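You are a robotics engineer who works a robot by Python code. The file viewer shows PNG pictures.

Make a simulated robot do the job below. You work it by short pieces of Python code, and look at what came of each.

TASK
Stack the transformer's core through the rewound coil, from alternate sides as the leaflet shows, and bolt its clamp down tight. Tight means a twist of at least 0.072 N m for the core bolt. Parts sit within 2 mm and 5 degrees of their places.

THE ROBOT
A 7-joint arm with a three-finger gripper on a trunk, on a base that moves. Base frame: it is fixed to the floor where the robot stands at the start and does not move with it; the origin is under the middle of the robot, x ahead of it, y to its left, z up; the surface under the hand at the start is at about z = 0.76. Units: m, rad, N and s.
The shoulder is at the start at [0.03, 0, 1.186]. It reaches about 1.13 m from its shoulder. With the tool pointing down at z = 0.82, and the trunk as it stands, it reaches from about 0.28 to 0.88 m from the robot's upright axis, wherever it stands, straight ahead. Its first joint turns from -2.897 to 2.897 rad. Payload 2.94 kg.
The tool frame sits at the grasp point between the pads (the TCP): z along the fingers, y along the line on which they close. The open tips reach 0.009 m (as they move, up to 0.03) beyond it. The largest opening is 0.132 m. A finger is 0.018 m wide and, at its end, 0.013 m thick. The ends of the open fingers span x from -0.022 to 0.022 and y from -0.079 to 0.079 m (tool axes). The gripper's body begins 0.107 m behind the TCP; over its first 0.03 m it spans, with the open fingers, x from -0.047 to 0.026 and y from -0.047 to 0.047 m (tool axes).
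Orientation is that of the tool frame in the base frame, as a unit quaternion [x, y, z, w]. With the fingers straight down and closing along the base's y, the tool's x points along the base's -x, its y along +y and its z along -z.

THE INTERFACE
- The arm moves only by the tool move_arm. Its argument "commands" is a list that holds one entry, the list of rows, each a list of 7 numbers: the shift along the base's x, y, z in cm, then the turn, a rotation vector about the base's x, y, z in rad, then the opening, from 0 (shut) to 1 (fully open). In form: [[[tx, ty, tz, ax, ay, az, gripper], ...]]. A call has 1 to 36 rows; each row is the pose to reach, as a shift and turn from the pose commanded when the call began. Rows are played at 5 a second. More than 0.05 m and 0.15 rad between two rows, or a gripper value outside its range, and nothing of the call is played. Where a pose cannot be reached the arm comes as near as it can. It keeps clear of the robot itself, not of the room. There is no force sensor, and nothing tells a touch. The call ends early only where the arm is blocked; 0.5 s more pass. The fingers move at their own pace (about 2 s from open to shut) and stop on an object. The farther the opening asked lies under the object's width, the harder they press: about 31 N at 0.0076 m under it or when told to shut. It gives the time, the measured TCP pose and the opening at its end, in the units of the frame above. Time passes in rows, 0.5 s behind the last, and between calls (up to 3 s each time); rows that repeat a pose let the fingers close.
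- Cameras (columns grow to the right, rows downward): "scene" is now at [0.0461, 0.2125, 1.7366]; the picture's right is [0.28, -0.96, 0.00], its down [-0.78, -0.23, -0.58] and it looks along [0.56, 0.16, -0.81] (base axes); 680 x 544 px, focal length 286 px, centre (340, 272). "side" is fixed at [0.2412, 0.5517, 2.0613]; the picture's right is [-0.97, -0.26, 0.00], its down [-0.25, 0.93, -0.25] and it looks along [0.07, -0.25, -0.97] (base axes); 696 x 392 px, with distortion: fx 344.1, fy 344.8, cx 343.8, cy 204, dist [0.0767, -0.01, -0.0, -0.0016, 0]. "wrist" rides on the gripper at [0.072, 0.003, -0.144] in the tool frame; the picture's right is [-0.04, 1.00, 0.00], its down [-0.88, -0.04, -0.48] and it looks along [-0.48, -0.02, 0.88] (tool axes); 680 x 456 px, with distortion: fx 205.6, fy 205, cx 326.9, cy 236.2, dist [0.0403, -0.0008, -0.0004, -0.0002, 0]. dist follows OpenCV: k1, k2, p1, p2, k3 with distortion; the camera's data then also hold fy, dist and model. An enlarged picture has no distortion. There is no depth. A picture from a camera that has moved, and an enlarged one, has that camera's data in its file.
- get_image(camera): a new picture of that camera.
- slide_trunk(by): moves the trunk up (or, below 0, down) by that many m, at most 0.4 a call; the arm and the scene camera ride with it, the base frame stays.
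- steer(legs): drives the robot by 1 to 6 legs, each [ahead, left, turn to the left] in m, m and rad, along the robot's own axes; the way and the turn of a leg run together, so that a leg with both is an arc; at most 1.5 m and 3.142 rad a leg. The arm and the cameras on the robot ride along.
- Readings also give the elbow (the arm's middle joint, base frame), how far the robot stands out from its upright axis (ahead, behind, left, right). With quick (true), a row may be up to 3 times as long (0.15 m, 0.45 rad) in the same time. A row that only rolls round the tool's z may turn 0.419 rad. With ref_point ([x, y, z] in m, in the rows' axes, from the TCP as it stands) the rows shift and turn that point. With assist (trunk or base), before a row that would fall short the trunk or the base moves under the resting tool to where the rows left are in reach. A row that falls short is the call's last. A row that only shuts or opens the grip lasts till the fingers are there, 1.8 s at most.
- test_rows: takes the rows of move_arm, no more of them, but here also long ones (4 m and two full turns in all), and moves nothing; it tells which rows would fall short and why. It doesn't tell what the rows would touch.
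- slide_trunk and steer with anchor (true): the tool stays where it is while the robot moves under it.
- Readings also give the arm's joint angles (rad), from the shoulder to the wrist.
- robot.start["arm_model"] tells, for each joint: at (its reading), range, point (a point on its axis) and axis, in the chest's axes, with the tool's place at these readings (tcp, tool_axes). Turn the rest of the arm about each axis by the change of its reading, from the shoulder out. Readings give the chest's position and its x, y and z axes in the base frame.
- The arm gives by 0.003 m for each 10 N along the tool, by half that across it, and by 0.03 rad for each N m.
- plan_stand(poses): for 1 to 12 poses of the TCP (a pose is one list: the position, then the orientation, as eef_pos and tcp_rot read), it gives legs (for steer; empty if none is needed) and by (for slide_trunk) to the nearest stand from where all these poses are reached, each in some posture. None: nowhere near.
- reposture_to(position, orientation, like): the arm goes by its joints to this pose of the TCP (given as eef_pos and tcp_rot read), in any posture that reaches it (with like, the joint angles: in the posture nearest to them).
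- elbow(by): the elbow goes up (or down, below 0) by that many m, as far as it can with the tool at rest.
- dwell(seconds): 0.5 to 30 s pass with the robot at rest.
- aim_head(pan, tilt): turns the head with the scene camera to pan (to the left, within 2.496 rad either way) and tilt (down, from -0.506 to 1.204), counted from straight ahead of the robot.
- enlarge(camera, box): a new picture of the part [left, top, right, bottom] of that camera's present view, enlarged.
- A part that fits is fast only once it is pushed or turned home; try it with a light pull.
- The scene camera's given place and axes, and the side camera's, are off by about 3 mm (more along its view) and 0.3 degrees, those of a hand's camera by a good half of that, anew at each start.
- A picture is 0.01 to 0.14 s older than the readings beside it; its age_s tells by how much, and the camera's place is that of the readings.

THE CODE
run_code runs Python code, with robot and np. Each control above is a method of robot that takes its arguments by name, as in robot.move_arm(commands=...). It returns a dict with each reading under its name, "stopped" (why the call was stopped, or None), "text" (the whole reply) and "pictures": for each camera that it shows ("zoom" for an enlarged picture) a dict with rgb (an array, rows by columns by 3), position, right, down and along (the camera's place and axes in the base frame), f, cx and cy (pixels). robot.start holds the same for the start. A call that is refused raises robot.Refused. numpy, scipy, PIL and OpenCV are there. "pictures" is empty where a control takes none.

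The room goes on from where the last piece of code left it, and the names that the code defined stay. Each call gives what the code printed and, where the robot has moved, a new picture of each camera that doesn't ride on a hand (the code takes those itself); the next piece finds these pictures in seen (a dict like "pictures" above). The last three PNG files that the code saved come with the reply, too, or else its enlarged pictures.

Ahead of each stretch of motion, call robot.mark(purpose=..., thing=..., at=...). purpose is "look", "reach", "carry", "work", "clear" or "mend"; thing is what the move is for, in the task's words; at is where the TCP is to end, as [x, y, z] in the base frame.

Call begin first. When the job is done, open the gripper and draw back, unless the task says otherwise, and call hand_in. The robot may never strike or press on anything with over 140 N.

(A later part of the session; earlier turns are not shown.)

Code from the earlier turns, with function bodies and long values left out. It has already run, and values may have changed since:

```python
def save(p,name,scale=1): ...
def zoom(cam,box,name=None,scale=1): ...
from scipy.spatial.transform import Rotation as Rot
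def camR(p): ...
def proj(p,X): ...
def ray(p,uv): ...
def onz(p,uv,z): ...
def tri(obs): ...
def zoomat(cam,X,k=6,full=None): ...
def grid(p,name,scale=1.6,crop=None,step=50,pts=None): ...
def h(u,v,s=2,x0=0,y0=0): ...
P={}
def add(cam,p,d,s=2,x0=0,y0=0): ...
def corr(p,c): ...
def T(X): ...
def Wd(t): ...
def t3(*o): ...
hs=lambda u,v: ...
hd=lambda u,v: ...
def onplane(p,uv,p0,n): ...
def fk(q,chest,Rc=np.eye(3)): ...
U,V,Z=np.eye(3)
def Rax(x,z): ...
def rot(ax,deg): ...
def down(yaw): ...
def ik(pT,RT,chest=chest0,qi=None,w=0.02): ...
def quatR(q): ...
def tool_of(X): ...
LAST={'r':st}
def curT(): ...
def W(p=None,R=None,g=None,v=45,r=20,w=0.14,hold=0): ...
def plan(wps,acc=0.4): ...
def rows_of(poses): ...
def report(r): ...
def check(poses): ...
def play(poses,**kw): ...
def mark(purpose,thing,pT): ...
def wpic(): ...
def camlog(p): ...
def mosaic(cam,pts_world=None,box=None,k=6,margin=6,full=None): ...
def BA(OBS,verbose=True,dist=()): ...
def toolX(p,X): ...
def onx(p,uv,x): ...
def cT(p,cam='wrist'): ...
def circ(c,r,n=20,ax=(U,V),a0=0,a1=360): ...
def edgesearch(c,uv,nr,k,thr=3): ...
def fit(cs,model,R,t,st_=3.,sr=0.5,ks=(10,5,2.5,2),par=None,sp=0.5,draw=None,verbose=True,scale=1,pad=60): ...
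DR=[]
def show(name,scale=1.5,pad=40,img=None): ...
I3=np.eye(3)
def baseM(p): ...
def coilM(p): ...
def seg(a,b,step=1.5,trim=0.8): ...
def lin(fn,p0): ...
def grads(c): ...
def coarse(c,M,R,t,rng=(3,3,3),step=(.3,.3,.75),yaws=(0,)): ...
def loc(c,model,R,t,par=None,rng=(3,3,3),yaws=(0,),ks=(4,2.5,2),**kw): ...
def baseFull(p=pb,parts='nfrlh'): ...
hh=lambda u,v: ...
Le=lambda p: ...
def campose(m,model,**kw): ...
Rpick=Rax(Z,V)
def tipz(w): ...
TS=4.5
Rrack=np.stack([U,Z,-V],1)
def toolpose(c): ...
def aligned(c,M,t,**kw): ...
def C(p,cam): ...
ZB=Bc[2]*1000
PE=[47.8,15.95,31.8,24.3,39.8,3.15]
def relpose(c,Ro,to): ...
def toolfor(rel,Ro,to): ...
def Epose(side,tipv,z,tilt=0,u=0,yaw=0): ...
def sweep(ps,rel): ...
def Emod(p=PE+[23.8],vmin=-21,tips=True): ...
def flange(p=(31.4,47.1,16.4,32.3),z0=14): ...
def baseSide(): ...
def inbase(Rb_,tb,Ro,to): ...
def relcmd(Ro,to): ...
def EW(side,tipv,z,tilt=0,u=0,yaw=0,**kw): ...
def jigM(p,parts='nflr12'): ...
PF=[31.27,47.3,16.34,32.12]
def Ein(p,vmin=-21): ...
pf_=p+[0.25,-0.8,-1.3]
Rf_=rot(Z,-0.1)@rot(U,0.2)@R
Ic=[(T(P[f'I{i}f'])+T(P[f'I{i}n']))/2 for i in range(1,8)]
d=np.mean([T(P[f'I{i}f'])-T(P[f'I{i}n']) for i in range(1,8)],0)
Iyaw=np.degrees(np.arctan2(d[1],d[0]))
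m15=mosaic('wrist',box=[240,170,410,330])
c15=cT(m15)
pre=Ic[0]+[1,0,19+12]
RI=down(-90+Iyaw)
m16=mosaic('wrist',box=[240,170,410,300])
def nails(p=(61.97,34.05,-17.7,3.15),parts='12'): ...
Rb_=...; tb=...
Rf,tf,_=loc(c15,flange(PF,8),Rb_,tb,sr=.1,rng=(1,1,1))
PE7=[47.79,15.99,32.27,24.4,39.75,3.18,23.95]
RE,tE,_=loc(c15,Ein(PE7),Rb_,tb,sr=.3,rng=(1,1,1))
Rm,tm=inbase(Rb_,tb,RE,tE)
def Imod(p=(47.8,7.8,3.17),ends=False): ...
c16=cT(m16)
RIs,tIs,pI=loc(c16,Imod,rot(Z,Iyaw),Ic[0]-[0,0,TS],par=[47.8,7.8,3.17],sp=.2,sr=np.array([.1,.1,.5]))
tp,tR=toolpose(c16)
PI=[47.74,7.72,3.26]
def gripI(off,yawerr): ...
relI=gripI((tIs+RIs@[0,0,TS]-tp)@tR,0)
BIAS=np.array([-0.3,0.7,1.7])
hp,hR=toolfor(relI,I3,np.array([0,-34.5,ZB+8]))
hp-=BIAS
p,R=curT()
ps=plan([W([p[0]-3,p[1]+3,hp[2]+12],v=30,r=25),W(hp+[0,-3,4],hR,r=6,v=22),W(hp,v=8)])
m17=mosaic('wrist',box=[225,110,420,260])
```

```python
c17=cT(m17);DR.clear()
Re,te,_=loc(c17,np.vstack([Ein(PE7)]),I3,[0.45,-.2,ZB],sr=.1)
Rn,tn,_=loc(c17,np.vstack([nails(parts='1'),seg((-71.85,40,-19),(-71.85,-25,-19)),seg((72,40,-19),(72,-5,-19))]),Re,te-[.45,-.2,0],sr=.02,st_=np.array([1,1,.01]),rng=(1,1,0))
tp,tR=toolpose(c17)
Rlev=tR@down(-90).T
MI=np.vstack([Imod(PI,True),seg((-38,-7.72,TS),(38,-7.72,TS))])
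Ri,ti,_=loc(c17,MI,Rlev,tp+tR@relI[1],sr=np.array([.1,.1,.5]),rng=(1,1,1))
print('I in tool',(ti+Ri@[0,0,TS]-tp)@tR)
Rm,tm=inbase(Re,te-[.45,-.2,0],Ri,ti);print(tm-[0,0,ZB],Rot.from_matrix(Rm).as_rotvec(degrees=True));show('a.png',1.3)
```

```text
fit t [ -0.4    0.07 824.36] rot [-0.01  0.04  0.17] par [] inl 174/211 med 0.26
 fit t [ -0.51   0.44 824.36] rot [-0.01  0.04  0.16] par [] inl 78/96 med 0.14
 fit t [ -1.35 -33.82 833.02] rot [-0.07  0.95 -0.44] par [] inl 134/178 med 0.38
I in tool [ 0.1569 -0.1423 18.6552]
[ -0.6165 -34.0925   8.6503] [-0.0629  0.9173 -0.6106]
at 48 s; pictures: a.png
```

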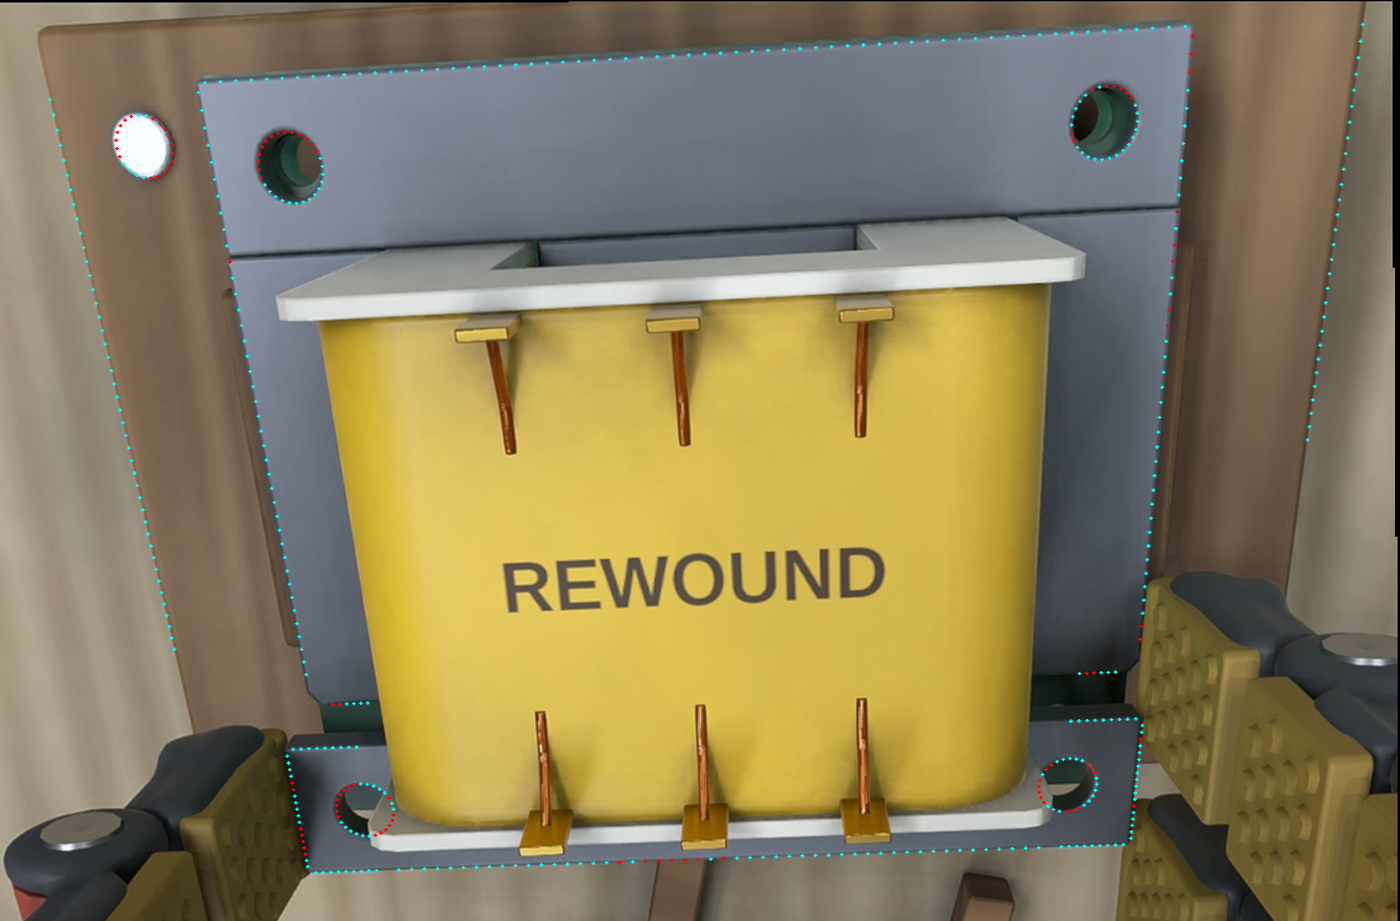

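```python
relC=relcmd(Rm,tm)
def OW(pos,yaw=0,**kw):
    p,R=toolfor(relC,rot(Z,yaw),np.array(pos,float));return W(p,R,**kw)
ps=plan([OW([1.3,-34,ZB+6],v=4,r=1),OW([1.3,-34,ZB+0.7],v=4,r=1),OW([-0.2,-32.2,ZB+0.1],v=2)]);ps+=[(ps[-1][0],ps[-1][1],105)]
r=play(ps);print(Rot.from_matrix(curT()[1]@down(-90).T).as_rotvec(degrees=True))
m18=mosaic('wrist',box=[225,110,420,260]);c18=cT(m18)
Re,te,_=loc(c18,Ein(PE7),I3,[0.45,-.2,ZB],sr=.1)
Rn,tn,_=loc(c18,np.vstack([nails(parts='1'),seg((-71.85,40,-19),(-71.85,-25,-19)),seg((72,40,-19),(72,-5,-19))]),Re,te-[.45,-.2,0],sr=.02,st_=np.array([1,1,.01]),rng=(1,1,0))
Ri,ti,_=loc(c18,MI,Re,te+[0,-32,0],sr=np.array([.02,.02,.5]),st_=np.array([1,1,.05]),rng=(1.5,1.5,0))
print('E vs jig',te-tn,'I vs jig',ti-tn,Rot.from_matrix(Ri@Re.T).as_rotvec(degrees=True));show('a.png',1.3)
def toI(i,camyaw,clear):
    pre=Ic[i]+[1.2,-0.2,19+8];RI=down(camyaw+Iyaw);p,R=curT()
    mark('reach','I sheet',pre-[0,0,10])
    ps=plan([W(p+[0,0,clear-p[2]],v=30,r=20),W([pre[0],pre[1]+10,clear-12],RI,r=35),W(pre,v=25)]);return ps
ps=toI(1,-90,864);print([np.round(a[0]) for a in ps]);r=play(ps)
def seeI(i):
    m=mosaic('wrist',box=[255,185,400,250]);c=cT(m)
    Rr,tt,_=loc(c,Imod(PI),rot(Z,Iyaw),Ic[i]-[0,0,TS],sr=np.array([.1,.1,.5]));tp,tR=toolpose(c)
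    off=(tt+Rr@[0,0,TS]-tp)@tR;e=Rr[:,0]@tR;yawerr=np.degrees(np.arctan(e[0]/e[1]));print('I top centre in tool',off,'yaw',yawerr);show('b.png',1.6);return off,yawerr
off,ye=seeI(1)
```

```text
t=49.1 cmd [  1.14 -33.37 844.68] err [-0.4  0.7  2.1] rot [-0.17  0.25 -0.05] w=104.3/105.0 q=[-0.73  0.09  0.52  2.09 -0.    0.44  1.91] stop=None
[ 0.1043 -0.1578  0.5123]
 fit t [ -0.95  -1.81 822.64] rot [0.02 0.03 0.05] par [] inl 169/211 med 0.23
 fit t [ -0.52  -1.96 822.64] rot [0.02 0.03 0.05] par [] inl 78/96 med 0.08
 fit t [ -0.43 -34.12 822.69] rot [0.02 0.03 0.27] par [] inl 118/178 med 0.32
E vs jig [-0.4334  0.152  -0.002 ] I vs jig [  0.0915 -32.1539   0.0486] [-0.0019  0.0019  0.2141]
[array([  1., -33., 852.]), array([  3., -47., 862.]), array([  6., -80., 856.]), array([   8., -104.,  845.]), array([   9., -114.,  827.]), array([   9., -118.,  808.]), array([   9., -119.,  801.])]
t=50.8 cmd [   9.02 -119.35  801.38] err [-1.   0.6  0.7] rot [-0.21  0.15  0.2 ] w=104.3/105.0 q=[-0.51  0.14  0.58  2.09 -0.    0.33  1.92] stop=None
 fit t [   6.99 -119.51  769.31] rot [ -0.     0.05 -12.32] par [] inl 212/218 med 0.18
I top centre in tool [-0.3499  0.3057 28.3668] yaw -0.0736395868456292
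at 51 s; pictures: scene, side, a.png, b.png
```

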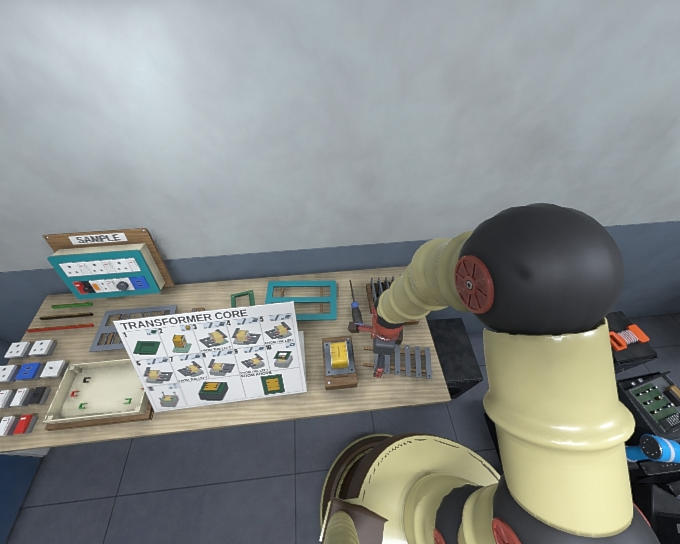

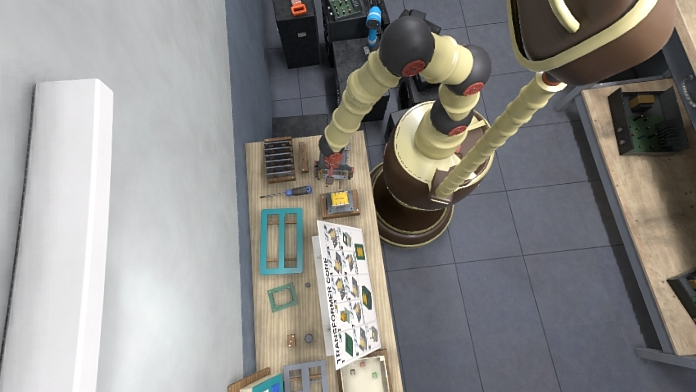

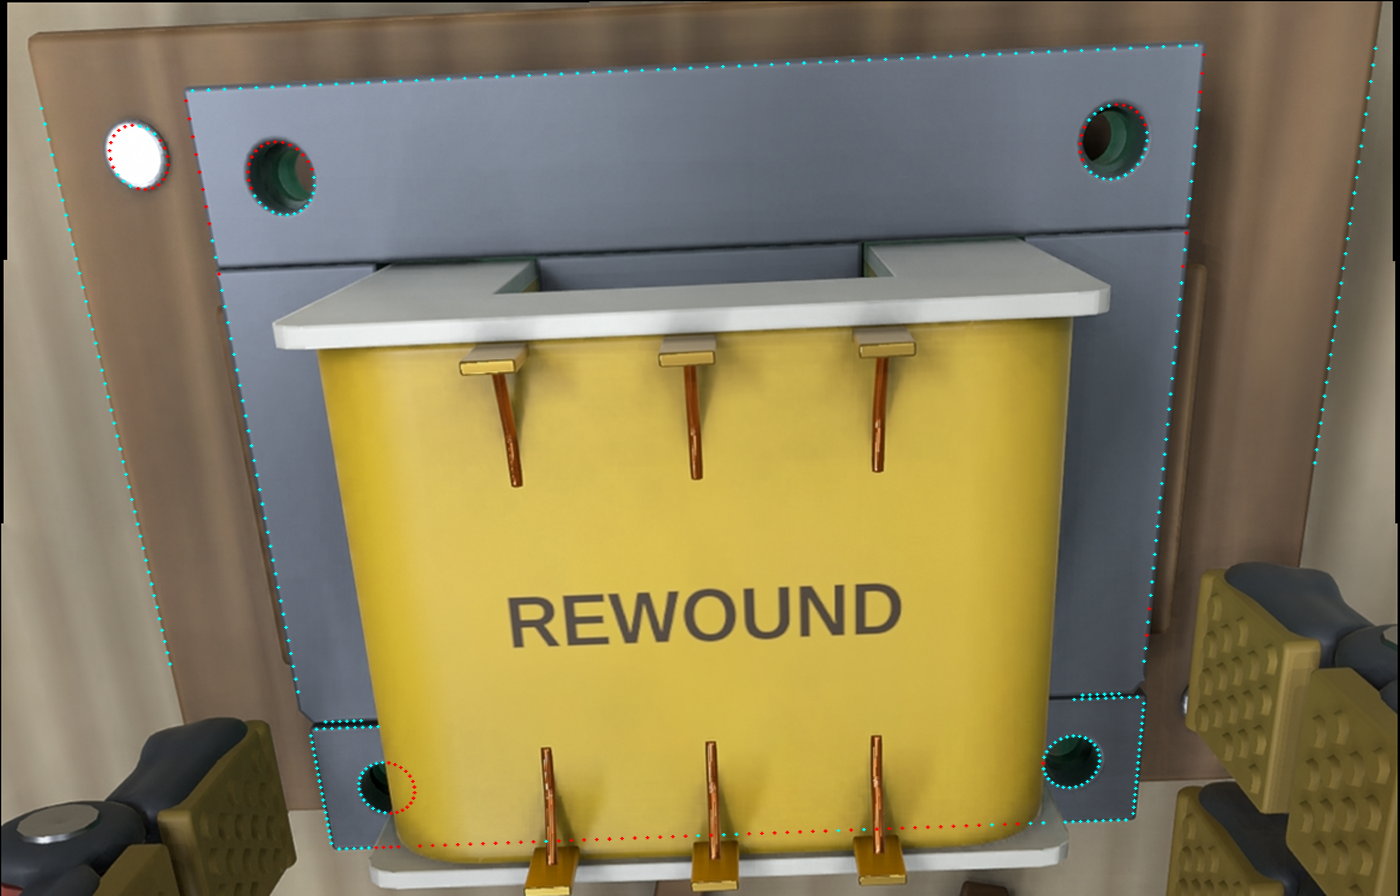

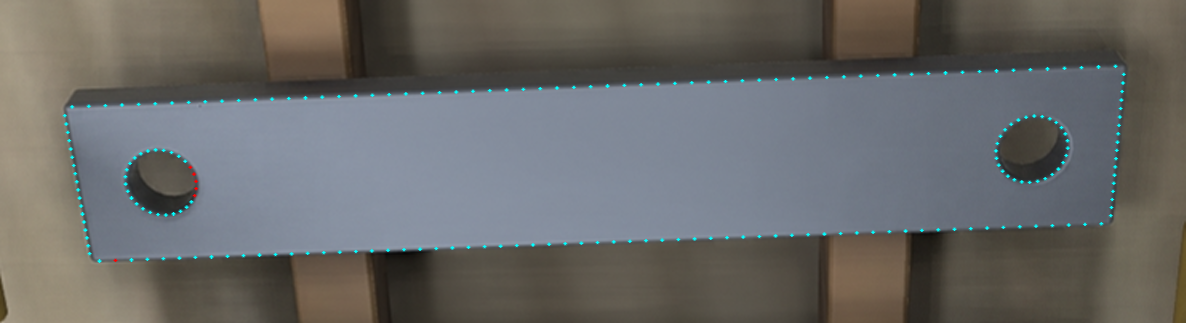

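```python
PF=[31.27,47.85,16.34,32.65];COIL=np.array([0.0,0.37])
def ref(c,side,z0):
    S=I3 if side>0 else rot(Z,180)
    Mj=np.vstack([seg((-71.8,44,-19),(-71.8,-44,-19),3),seg((72,44,-19),(72,-44,-19),3),nails()])
    F=flange(PF,z0);F=np.hstack([F[:,:3]@S.T,F[:,3:]@S.T])
    def M(p): G=F.copy();G[:,:2]+=p;return np.vstack([Mj,G])
    Rr,tt,pc=loc(c,M,I3,[-1,0,ZB],par=COIL,sp=.4,sr=.12);return Rr,tt,pc
def gripI(off,yawerr):
    p,R=curT();g=p+R@np.array([off[0],off[1]+0.4,off[2]-19.3]);Rg=rot(Z,-yawerr*0)@R
    play(plan([W(g,Rg,103,v=10)])+[(g,Rg,91)])
    assert 0.094<LAST['r']['width']<0.0975
BI={1:np.array([-0.3,0.7,1.7]),-1:np.array([-0.3,0.7,1.7])}
def carryI(side,k):
    "side: where it goes, k: layers under it"
    Rh=down(-90*side);hp=np.array([0,35.*side,ZB+k*TS+5+TS+19.3])+Rh@[0,.45,0]-BI[side];p,R=curT()
    mark('carry','I sheet',hp-[0,3*side,5])
    if side>0: wp=[W([p[0],p[1]+5,880],v=35,r=35),W([2,-45,918],Rh,r=25),W([hp[0],hp[1]+1.5,918],r=22,v=35),W(hp,v=20)]
    else: wp=[W([p[0],p[1]+5,max(850,hp[2]-5)],v=35,r=35),W(hp+[0,-18,10],Rh,r=12),W(hp,v=12)]
    return plan(wp)
def seeplaceI(side,k,held=True,name='a.png'):
    m=mosaic('wrist',box=[235,165,415,300]);c=cT(m);DR.clear()
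    Rb_,tb,pc=ref(c,side,(k+1)*TS+(12 if held else 4));tp,tR=toolpose(c)
    if held: Ri,ti,_=loc(c,Imod(PI),tR@down(-90*side).T,tp+tR@[0,-.45,19.3+TS],sr=np.array([.1,.1,.5]),rng=(1.5,1.5,1.5));print(' I in tool',(ti+Ri@[0,0,TS]-tp)@tR)
    else: Ri,ti,_=loc(c,Imod(PI),Rb_,tb+[0,32*side,k*TS],sr=np.array([.02,.02,.5]),rng=(1.5,1.5,1))
    Rm,tm=inbase(Rb_,tb,Ri,ti);print('I vs place',tm-[0,32*side,ZB+k*TS],Rot.from_matrix(Rm).as_rotvec(degrees=True),'bias',Rb_.T@(tp-tb)+[0,0,ZB]-curT()[0]);show(name,1.3)
    return Rm,tm
gripI(off,ye)
ps=carryI(1,1);print([np.round(a[0]) for a in ps]);r=play(ps)
Rm,tm=seeplaceI(1,1)
```

```text
t=52.8 cmd [   9.64 -119.84  792.31] err [-0.6  1.3  2.7] rot [-0.21  0.41 -0.37] w=95.9/91.0 q=[-0.51  0.16  0.59  2.08 -0.01  0.32  1.93] stop=None
[array([  10., -119.,  800.]), array([  10., -118.,  824.]), array([  10., -115.,  856.]), array([   8., -100.,  885.]), array([  4., -66., 907.]), array([  2., -33., 917.]), array([  1.,  -1., 918.]), array([  1.,  27., 915.]), array([  1.,  35., 899.]), array([  1.,  35., 881.]), array([  1.,  34., 863.]), array([  1.,  34., 855.])]
t=55.6 cmd [  0.75  34.3  854.87] err [-0.8  0.4  1.9] rot [-0.22  0.13 -0.1 ] w=95.9/91.0 q=[-0.88  0.11  0.5   2.02 -0.    0.5   2.07] stop=None
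 fit t [ -0.48  -0.01 823.78] rot [-0.03 -0.05  0.18] par [-0.16  0.44] inl 211/271 med 0.34
 fit t [ -1.31  34.38 832.34] rot [-0.01  0.08 -0.27] par [] inl 189/218 med 0.26
 I in tool [-0.0763 -0.3842 20.4546]
I vs place [-0.7154  2.3935  4.0771] [ 0.0279  0.1267 -0.4509] bias [-1.009   0.1751  1.9293]
at 56 s; pictures: scene, side, a.png
```

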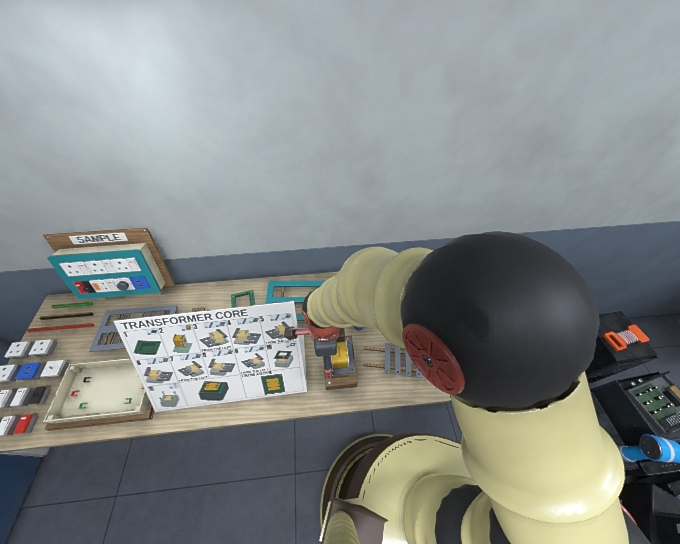

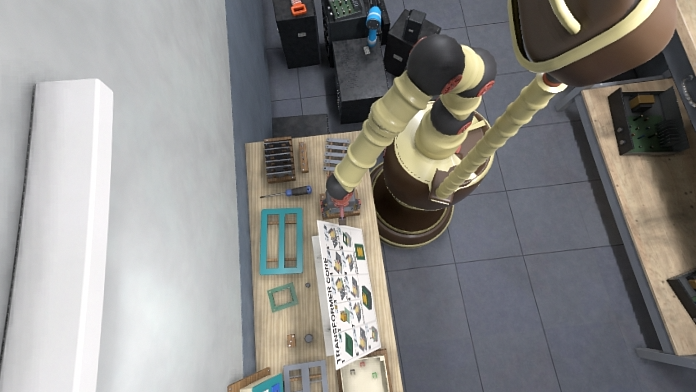

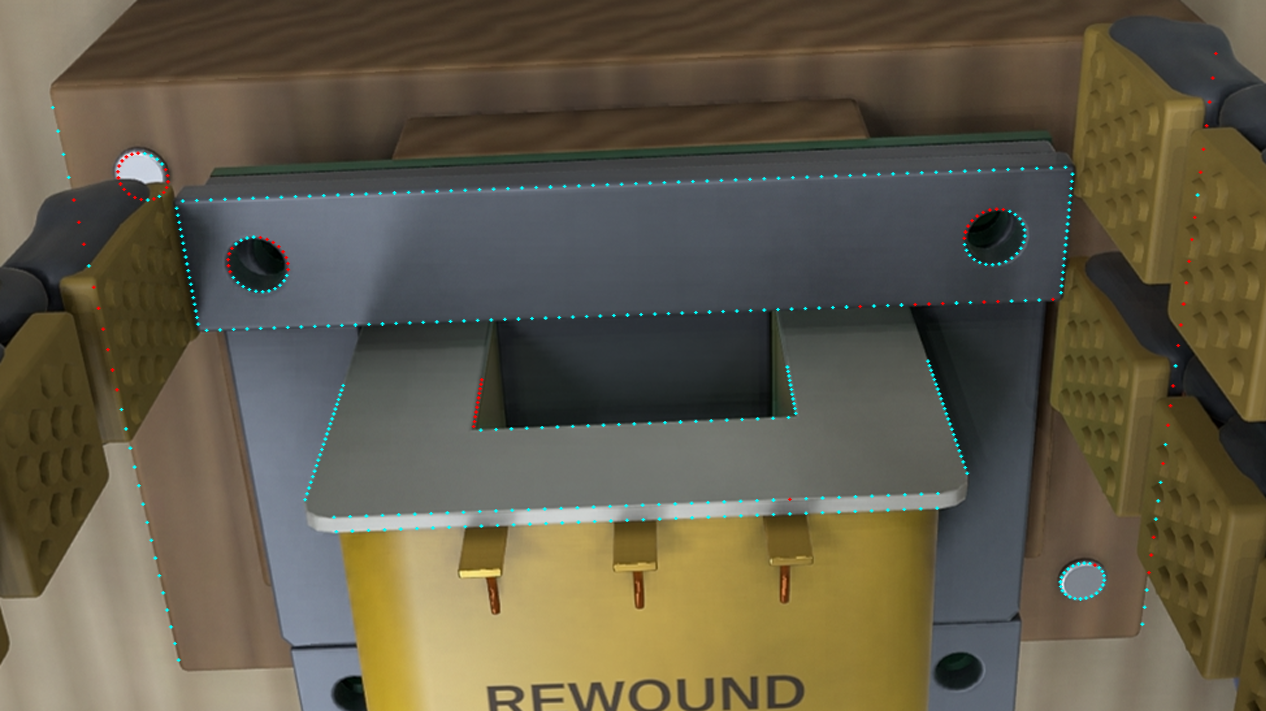

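```python
def setI(side,k,Rm,tm):
    global relC
    relC=relcmd(Rm,tm);u=-0.3*side;z=ZB+k*TS;v=32.15*side+0.1
    ps=plan([OW([u,v+0.4*side,z+2],v=4,r=1),OW([u,v,z-0.15],v=3)]);ps+=[(ps[-1][0],ps[-1][1],105)]
    return play(ps)
GE=np.array([215.94,-312.02,813.3])
def toE(j,first=None):
    "j: 0 = outermost sheet"
    g=GE+[0,25*j,0];pre=g+[0,-1,9];p,R=curT();mark('reach','E sheet',g)
    wp=[W(p+[0,0,max(25,905-p[2])],v=35,r=30)]
    if first is not None: wp.append(first)
    wp+=[W(g+[0,-4,68],Rpick,106,r=40),W(pre,v=22)]
    return plan(wp)
def seeE(j,name='b.png'):
    m=mosaic('wrist',box=[255,190,400,270]);c=cT(m);DR.clear()
    Rr,tt,_=loc(c,Emod(PE+[24],vmin=3,tips=False),Rrack,[213.8,-287.4+25*j,790.3],sr=np.array([.1,.1,.3]))
    tp,tR=toolpose(c);off=(tt+Rr@[0,40,TS]-tp)@tR;print('E top edge, near face, in tool',off,Rot.from_matrix(Rr@Rrack.T@Rpick@tR.T).as_rotvec(degrees=True));show(name,1.5);return off
r=setI(1,1,Rm,tm);seeplaceI(1,1,False)
ps=toE(1);print(len(ps),check(ps)['text']);r=play(ps);off=seeE(1)
```

```text
t=56.7 cmd [  1.12  32.18 850.65] err [0.1 0.2 1.3] rot [-0.1   0.32  0.02] w=104.6/105.0 q=[-0.87  0.12  0.51  2.02 -0.    0.49  2.05] stop=None
 fit t [ -0.22  -0.03 823.24] rot [0.07 0.01 0.11] par [-0.22  0.62] inl 252/303 med 0.29
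 fit t [  0.08  32.83 827.4 ] rot [0.07 0.   0.24] par [] inl 194/218 med 0.35
I vs place [ 0.3699  0.8666 -0.386 ] [ 0.0035 -0.0036  0.1281] bias [-0.2455  0.3948  1.8882]
17 every row is in reach
t=61.3 cmd [ 215.94 -288.02  822.3 ] err [-0.9  0.9  1.4] rot [-0.34  0.07  0.25] w=105.7/106.0 q=[0.2  1.17 0.37 0.98 1.07 1.89 0.53] stop=None
 fit t [ 213.59 -261.67  790.57] rot [89.93 -0.01 -0.06] par [] inl 198/227 med 0.23
E top edge, near face, in tool [ 6.8269 -0.2471 20.3722] [ 0.1957 -0.0603 -0.2526]
at 61 s; pictures: scene, side, a.png, b.png
```

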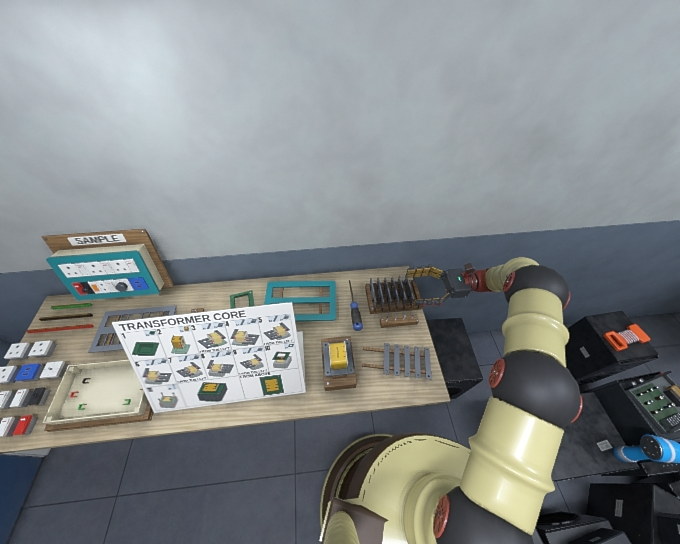

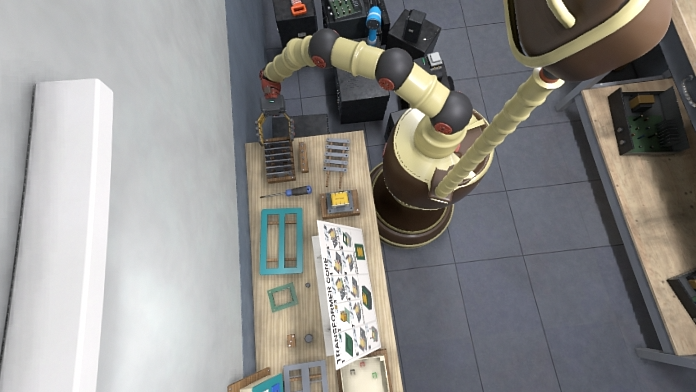

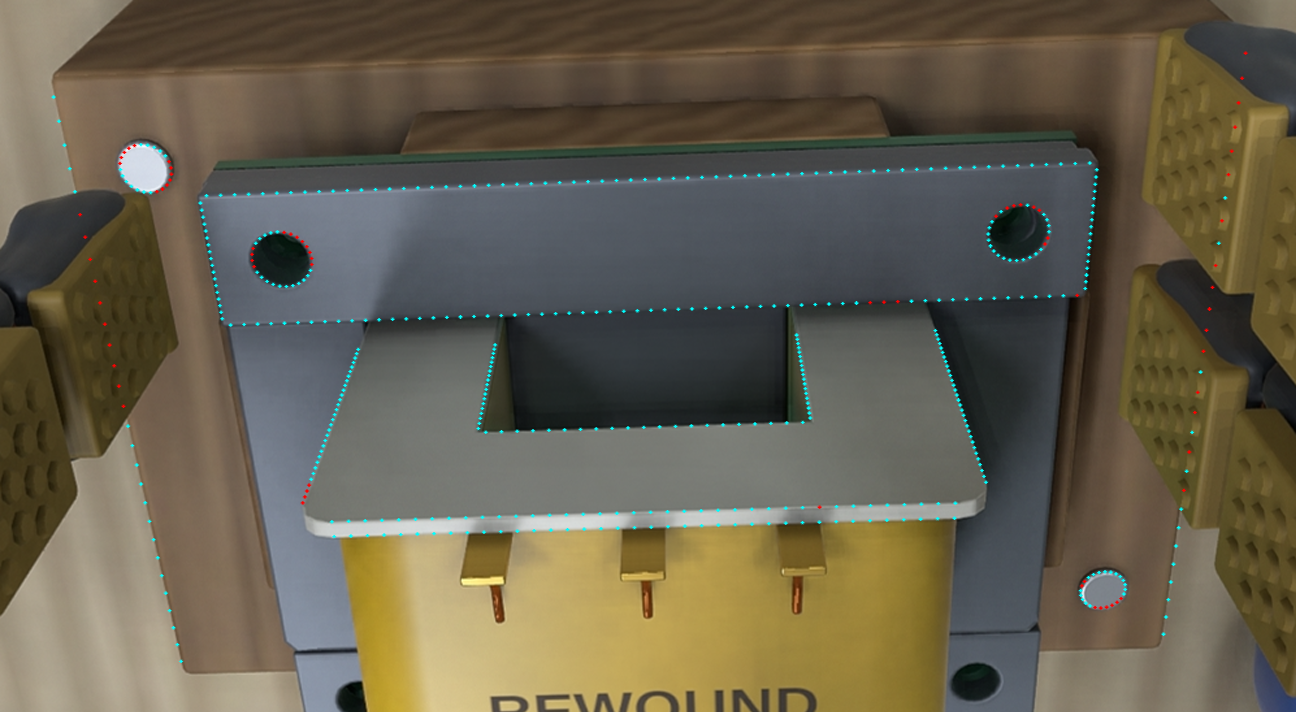

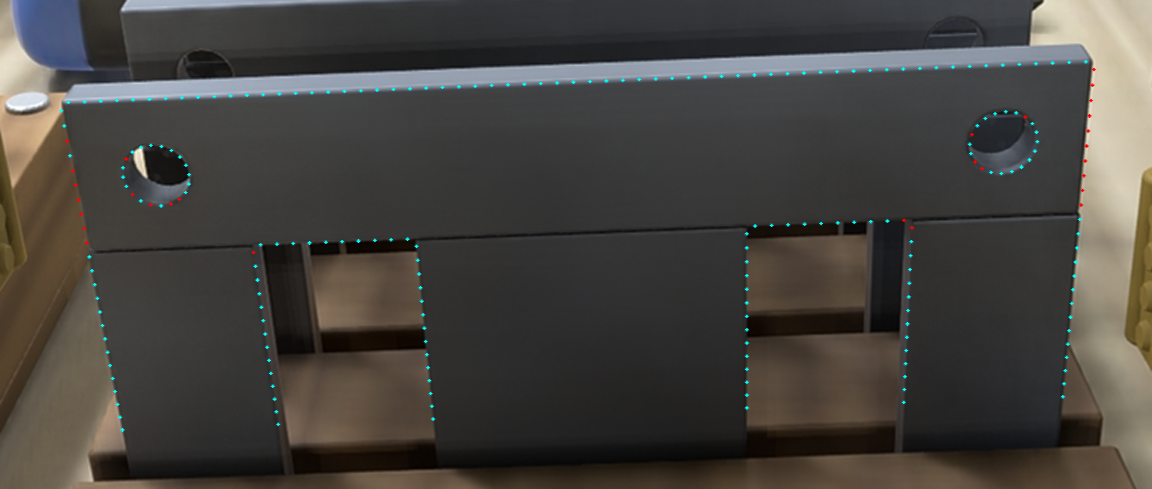

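```python
def gripE(off):
    p,R=curT();g=p+R@np.array([off[0]-16,off[1]+0.4,off[2]-19.2])
    play(plan([W(g,Rpick,103,v=10)])+[(g,Rpick,91)]);assert 0.094<LAST['r']['width']<0.0975
relE0=(Rpick.T@Rrack,np.array([16,-0.5,19.5])-Rpick.T@Rrack@[0,40,TS])
def Rturn(s): return rot(U,-90*min(1,s*1.08))@Rpick@rot(Z,-180*s)
BE={1:np.array([-0.2,0.1,2.0]),-1:np.array([-0.3,0.7,1.7])}
def carryE(side,k,up,tilt):
    hp,hR=toolfor(relE0,*Epose(side,27.8,ZB+k*TS+up,tilt));hp=hp-BE[side];p,R=curT()
    mark('carry','E sheet',toolfor(relE0,*Epose(side,-24,ZB+k*TS))[0])
    if side>0: wp=[W(p+[0,0,82],v=32,r=22),W([30,-10,935],hR,r=60),W([hp[0],hp[1]+1,928],r=24,v=35),W(hp,v=20)]
    else:
        a=p+[0,0,84];b=hp+[0,-22,12];wp=[W(a,v=32,r=22)]
        for s in np.arange(1,7)/6: wp.append(W(a+(b-a)*s+[0,0,22*np.sin(np.pi*s)],Rturn(s) if s<1 else hR,r=40 if s<1 else 15))
        wp.append(W(hp,v=14))
    return plan(wp)
def seeplaceE(side,k,name='a.png'):
    m=mosaic('wrist',box=[235,180,415,315]);c=cT(m);DR.clear()
    Rb_,tb,pc=ref(c,side,min(40,(k+1)*TS+12));tp,tR=toolpose(c)
    Rr,tt,_=loc(c,Emod([47.79,15.99,32.25,24.4,39.78,3.18,24.0]),tR@relE0[0],tp+tR@relE0[1],sr=.35,rng=(2,2,2))
    print(' E in tool',(tt+Rr@[0,40,TS]-tp)@tR,Rot.from_matrix(tR.T@Rr@relE0[0].T).as_rotvec(degrees=True))
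    Rm,tm=inbase(Rb_,tb,Rr,tt);S=I3 if side>0 else rot(Z,180)
    print('tips',tm+Rm@[0,-24,0]-[0,0,ZB+k*TS],'rot',Rot.from_matrix(Rm@S.T).as_rotvec(degrees=True),'coil',pc,'bias',Rb_.T@(tp-tb)+[0,0,ZB]-curT()[0]);show(name,1.3)
    return Rm,tm,pc
gripE(off)
ps=carryE(-1,1,6,2);print(len(ps),check(ps)['text']);sweep(ps[::2],relE0)
```

```text
t=63.5 cmd [ 216.09 -286.85  813.13] err [0.6 1.3 1.9] rot [-0.18  0.27  0.  ] w=96.2/91.0 q=[0.19 1.18 0.37 0.97 1.08 1.89 0.53] stop=None
31 every row is in reach
[ 216. -287.  822.] E v [-263. -263.] zmin 774
[ 216. -287.  881.] E v [-263. -263.] zmin 833
[ 201. -274.  900.] E v [-257. -246.] zmin 840
[ 184. -259.  903.] E v [-252. -227.] zmin 834
[ 168. -244.  905.] E v [-247. -206.] zmin 833
[ 151. -230.  906.] E v [-242. -185.] zmin 836
[ 134. -215.  907.] E v [-233. -165.] zmin 842
[ 117. -200.  906.] E v [-221. -148.] zmin 850
[ 100. -185.  904.] E v [-210. -128.] zmin 854
[  83. -170.  900.] E v [-202. -105.] zmin 854
[  66. -156.  896.] E v [-191.  -85.] zmin 855
[  49. -141.  890.] E v [-177.  -69.] zmin 855
[  32. -126.  883.] E v [-158.  -59.] zmin 854
[  14. -110.  876.] E v [-134.  -52.] zmin 850
[  1. -95. 868.] E v [-113.  -47.] zmin 843
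[ -0. -76. 858.] E v [-92. -28.] zmin 832
at 64 s; pictures: scene, side
```

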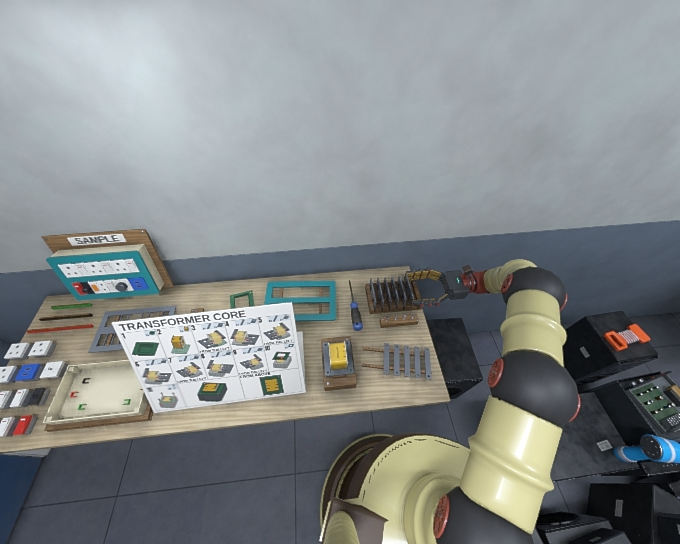

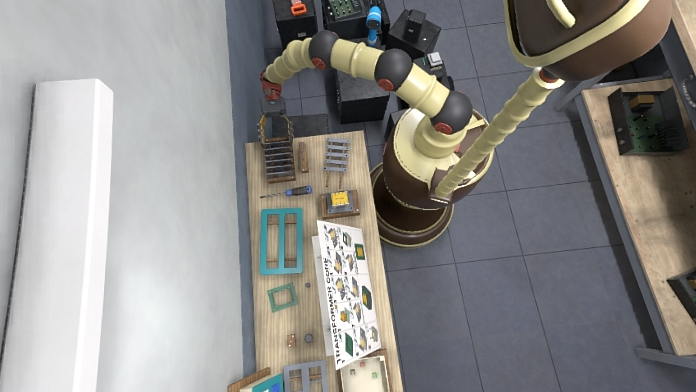

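```python
def carryE(side,k,up,tilt):
    hp,hR=toolfor(relE0,*Epose(side,27.8,ZB+k*TS+up,tilt));hp=hp-BE[side];p,R=curT()
    mark('carry','E sheet',toolfor(relE0,*Epose(side,-24,ZB+k*TS))[0])
    if side>0: wp=[W(p+[0,0,85],v=32,r=22),W([30,-10,935],hR,r=60),W([hp[0],hp[1]+1,928],r=24,v=35),W(hp,v=20)]
    else:
        a=p+[0,0,102];b=hp+[0,-22,12];wp=[W(a,v=36,r=22)]
        for s in np.arange(1,7)/6: wp.append(W(a+(b-a)*s+[0,0,20*np.sin(np.pi*s)],Rturn(s) if s<1 else hR,r=40 if s<1 else 15))
        wp.append(W(hp,v=14))
    return plan(wp)
ps=carryE(-1,1,6,2);print(len(ps),check(ps)['text'])
r=play(ps);Rm,tm,pc=seeplaceE(-1,1)
```

```text
32 every row is in reach
t=70.9 cmd [ -0.2  -75.63 857.73] err [-1.7  0.7  1.1] rot [ 0.12  0.12 -0.11] w=96.2/91.0 q=[-0.65 -0.16  0.82  1.93 -0.06  0.56 -1.26] stop=None
 fit t [  2.1    1.64 822.54] rot [-0.   -0.04  0.14] par [-0.33 -0.19] inl 250/271 med 0.28
 fit t [  0.16 -49.72 834.03] rot [ -0.01   2.36 179.94] par [] inl 316/352 med 0.32
 E in tool [15.6846 -0.4761 20.2331] [-0.1157 -0.4077 -0.1492]
tips [ -1.9759 -27.3655   6.3589] rot [-1.5014  0.0305 -0.1758] coil [-0.3316 -0.1853] bias [-2.3836  0.7557  2.2738]
at 71 s; pictures: scene, side, a.png
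```

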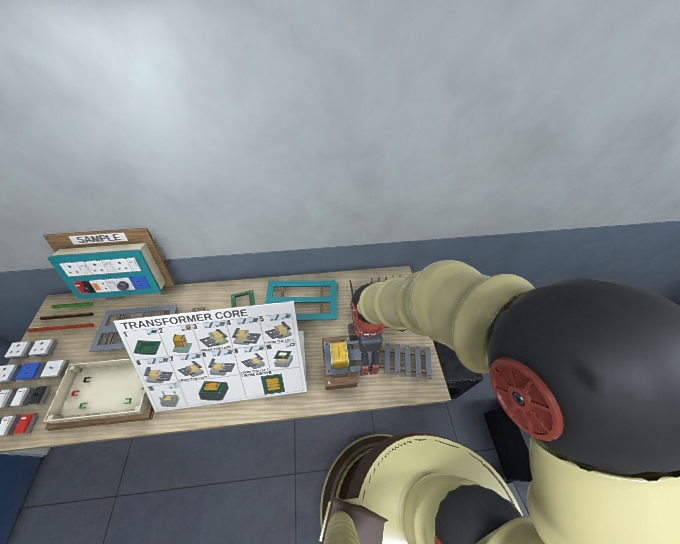

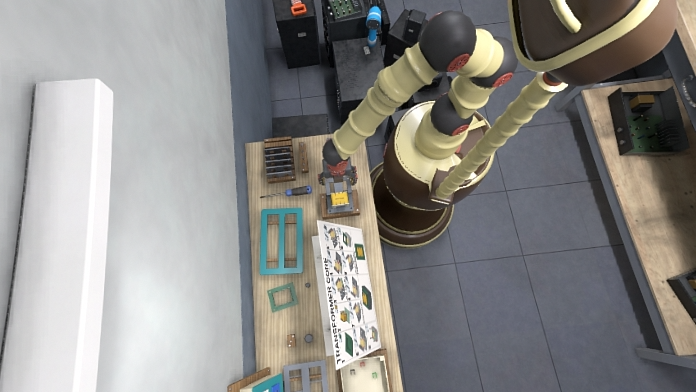

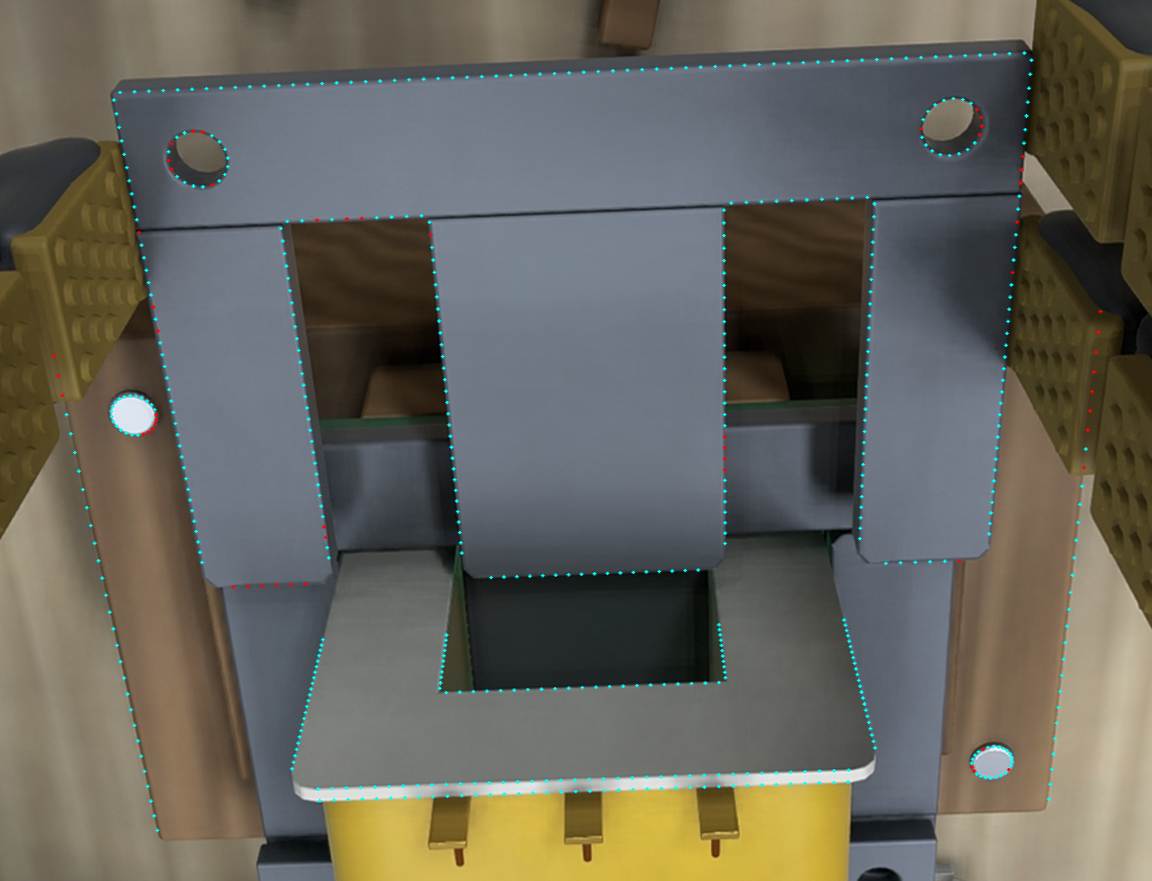

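```python
def insertE(side,k,Rm,tm,pc,up,tilt,mid,end=0.9):
    global relC
    relC=relcmd(Rm,tm);z=ZB+k*TS;u=pc[0]
    wp=[EW(side,26,z+up,tilt,u,v=2.5,r=1),EW(side,19,z+up,tilt,u,v=4,r=3),EW(side,-8,z+mid,tilt/4,u/2,v=10,r=6),EW(side,-23.7,z+end,0,0,v=7)]
    return play(plan(wp))
def seeinE(side,k,held=True,name='a.png'):
    m=mosaic('wrist',box=[235,170,415,290]);c=cT(m);DR.clear();S=I3 if side>0 else rot(Z,180)
    Rb_,tb,pc=ref(c,side,min(40,(k+1)*TS+5));tp,tR=toolpose(c)
    if held: Rr,tt,_=loc(c,Ein(PE7),tR@relE0[0],tp+tR@relE0[1],sr=.25,rng=(2,2,2));print(' E in tool',(tt+Rr@[0,40,TS]-tp)@tR)
    else: Rr,tt,_=loc(c,Ein(PE7),Rb_@S,tb+[0,0,k*TS],sr=np.array([.02,.02,.4]),rng=(1.5,1.5,1))
    Rm,tm=inbase(Rb_,tb,Rr,tt)
    print('E vs place',tm-[0,0,ZB+k*TS],'rot',Rot.from_matrix(Rm@S.T).as_rotvec(degrees=True),'coil',pc,'bias',Rb_.T@(tp-tb)+[0,0,ZB]-curT()[0]);show(name,1.3)
    return Rm,tm
r=insertE(-1,1,Rm,tm,pc,5,2,3);Rm,tm=seeinE(-1,1)
```

```text
t=73.4 cmd [  1.91 -25.16 851.  ] err [-1.2  0.7  1.4] rot [ 0.12 -0.22 -0.37] w=96.2/91.0 q=[-0.75 -0.11  0.8   1.9  -0.01  0.54 -1.19] stop=None
 fit t [ -0.38   0.14 822.28] rot [-0.01  0.08  0.13] par [-0.03  0.13] inl 253/299 med 0.37
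 fit t [ -0.02  -0.19 827.49] rot [   0.61   -0.79 -179.99] par [] inl 180/211 med 0.22
 E in tool [15.8479 -0.3997 19.8751]
E vs place [ 0.3547 -0.3256  0.7186] rot [-0.4899 -0.4612 -0.1274] coil [-0.03    0.1305] bias [-2.1404  0.8724  2.0849]
at 73 s; pictures: scene, side, a.png
```

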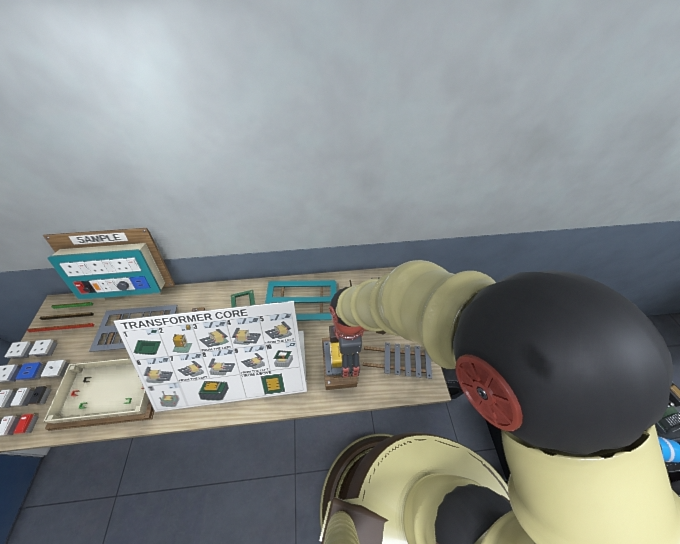

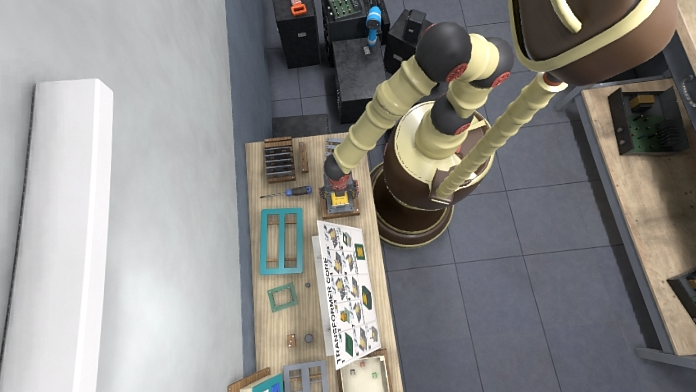

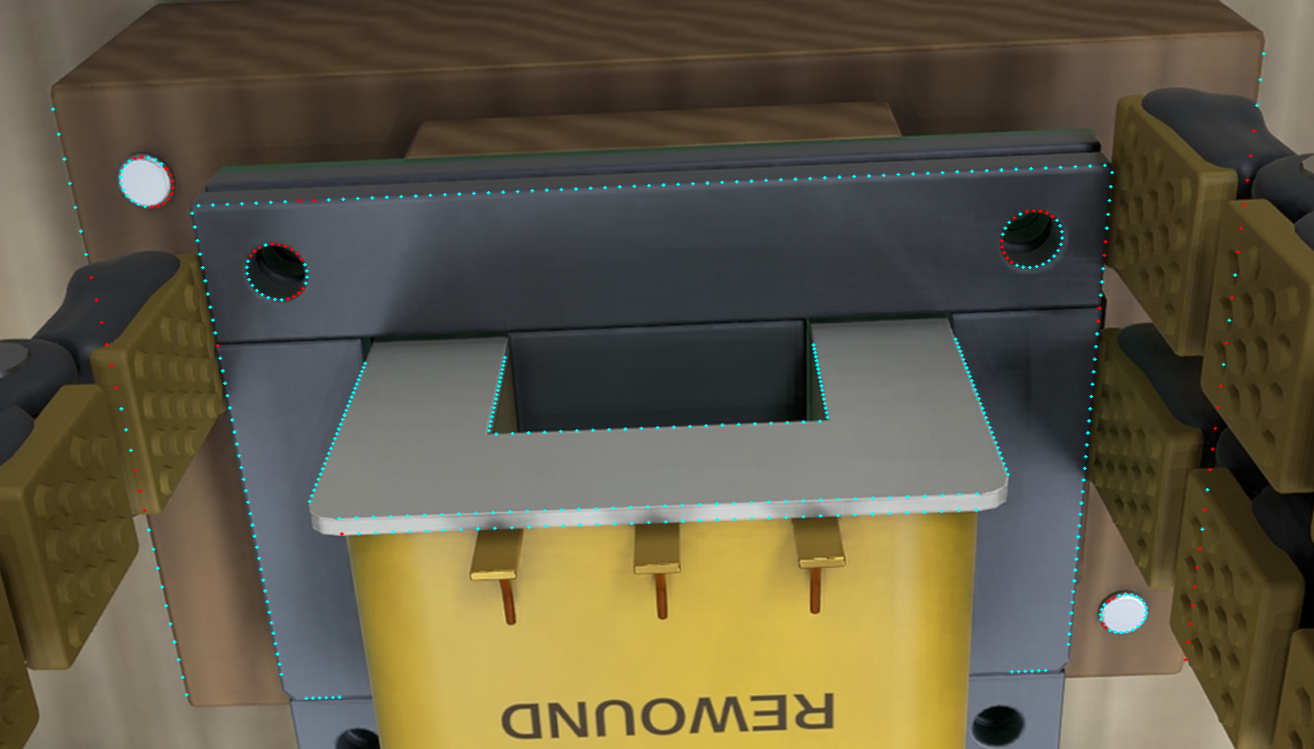

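```python
def setE(side,k,Rm,tm):
    p,R=curT();d=tm-[0,0,ZB+k*TS];zs=(Rm@[0,24,0])[2]+d[2];S=I3 if side>0 else rot(Z,180)
    yaw=Rot.from_matrix(Rm@S.T).as_rotvec(degrees=True)[2]
    q=p+[-0.3*side-d[0],-d[1],-zs-0.15];Rq=R if abs(yaw)<.25 else rot(Z,-yaw*.7)@R
    return play([(np.array([q[0],q[1],(p[2]+q[2])/2]),Rq,91),(q,Rq,91),(q,Rq,105)])
def toI(i,camyaw,clear):
    b=np.array([1.5,-0.4,0]) if camyaw<0 else np.array([2.2,-0.6,0])
    pre=Ic[i]+b+[0,0,19+7];RI=down(camyaw+Iyaw);p,R=curT()
    mark('reach','I sheet',pre-[0,0,9])
    return plan([W(p+[0,0,clear-p[2]],v=30,r=20),W([pre[0],pre[1]+10,min(clear-12,860)],RI,r=35),W(pre,v=25)])
r=setE(-1,1,Rm,tm);seeinE(-1,1,False)
r=play(toI(2,90,872));off,ye=seeI(2)
BI[-1]=np.array([-2.1,0.85,2.1]);BI[1]=np.array([-0.7,0.3,1.9]);BE[-1]=np.array([-2.35,0.75,2.2])
assert np.all(np.abs(off-[0,0,28])<3.5)
gripI(off,ye);r=play(carryI(-1,2));Rm,tm=seeplaceI(-1,2,name='c.png')
```

```text
t=74.4 cmd [  1.86 -24.84 849.92] err [0.5 2.7 1.6] rot [-0.07  0.06 -0.28] w=104.8/105.0 q=[-0.75 -0.1   0.8   1.9  -0.01  0.54 -1.19] stop=None
 fit t [  1.05   1.56 822.3 ] rot [0.09 0.06 0.09] par [-0.    0.05] inl 252/299 med 0.40
 fit t [  1.51   1.7  826.56] rot [  -0.08    0.14 -179.9 ] par [] inl 170/211 med 0.30
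E vs place [ 0.4476  0.1376 -0.2376] rot [-0.0024 -0.0102  0.0035] coil [-0.0007  0.0477] bias [-1.7042  0.7905  1.9285]
t=76.5 cmd [   3.27 -149.99  800.16] err [-2.3  0.2  1.2] rot [ 0.    0.   -0.13] w=104.8/105.0 q=[-0.43 -0.07  0.88  1.92  0.    0.4  -1.31] stop=None
 fit t [   3.21 -148.98  768.67] rot [  0.05  -0.   -12.38] par [] inl 201/218 med 0.28
I top centre in tool [ 0.0088 -0.1005 27.5707] yaw 0.19582429179032337
t=78.4 cmd [   2.98 -149.94  791.89] err [-1.   0.3  1.7] rot [-0.2  -0.11 -0.13] w=96.0/91.0 q=[-0.44 -0.05  0.89  1.92 -0.01  0.38 -1.3 ] stop=None
t=80.4 cmd [  1.65 -35.85 858.97] err [-0.   1.5  0.9] rot [ 0.06 -0.1  -0.1 ] w=96.0/91.0 q=[-0.72 -0.12  0.78  1.92  0.    0.55 -1.23] stop=None
 fit t [  1.14   1.   823.04] rot [0.01 0.01 0.09] par [-0.12 -0.04] inl 196/253 med 0.36
 fit t [  1.5  -34.59 837.24] rot [ 0.22 -0.16 -0.19] par [] inl 168/218 med 0.53
 I in tool [ 1.031  -0.4121 18.5818]
I vs place [ 0.3053 -3.5793  5.2015] [ 0.2178 -0.1714 -0.2783] bias [-1.8325  1.2653  1.583 ]
at 80 s; pictures: scene, side, a.png, b.png, c.png
```

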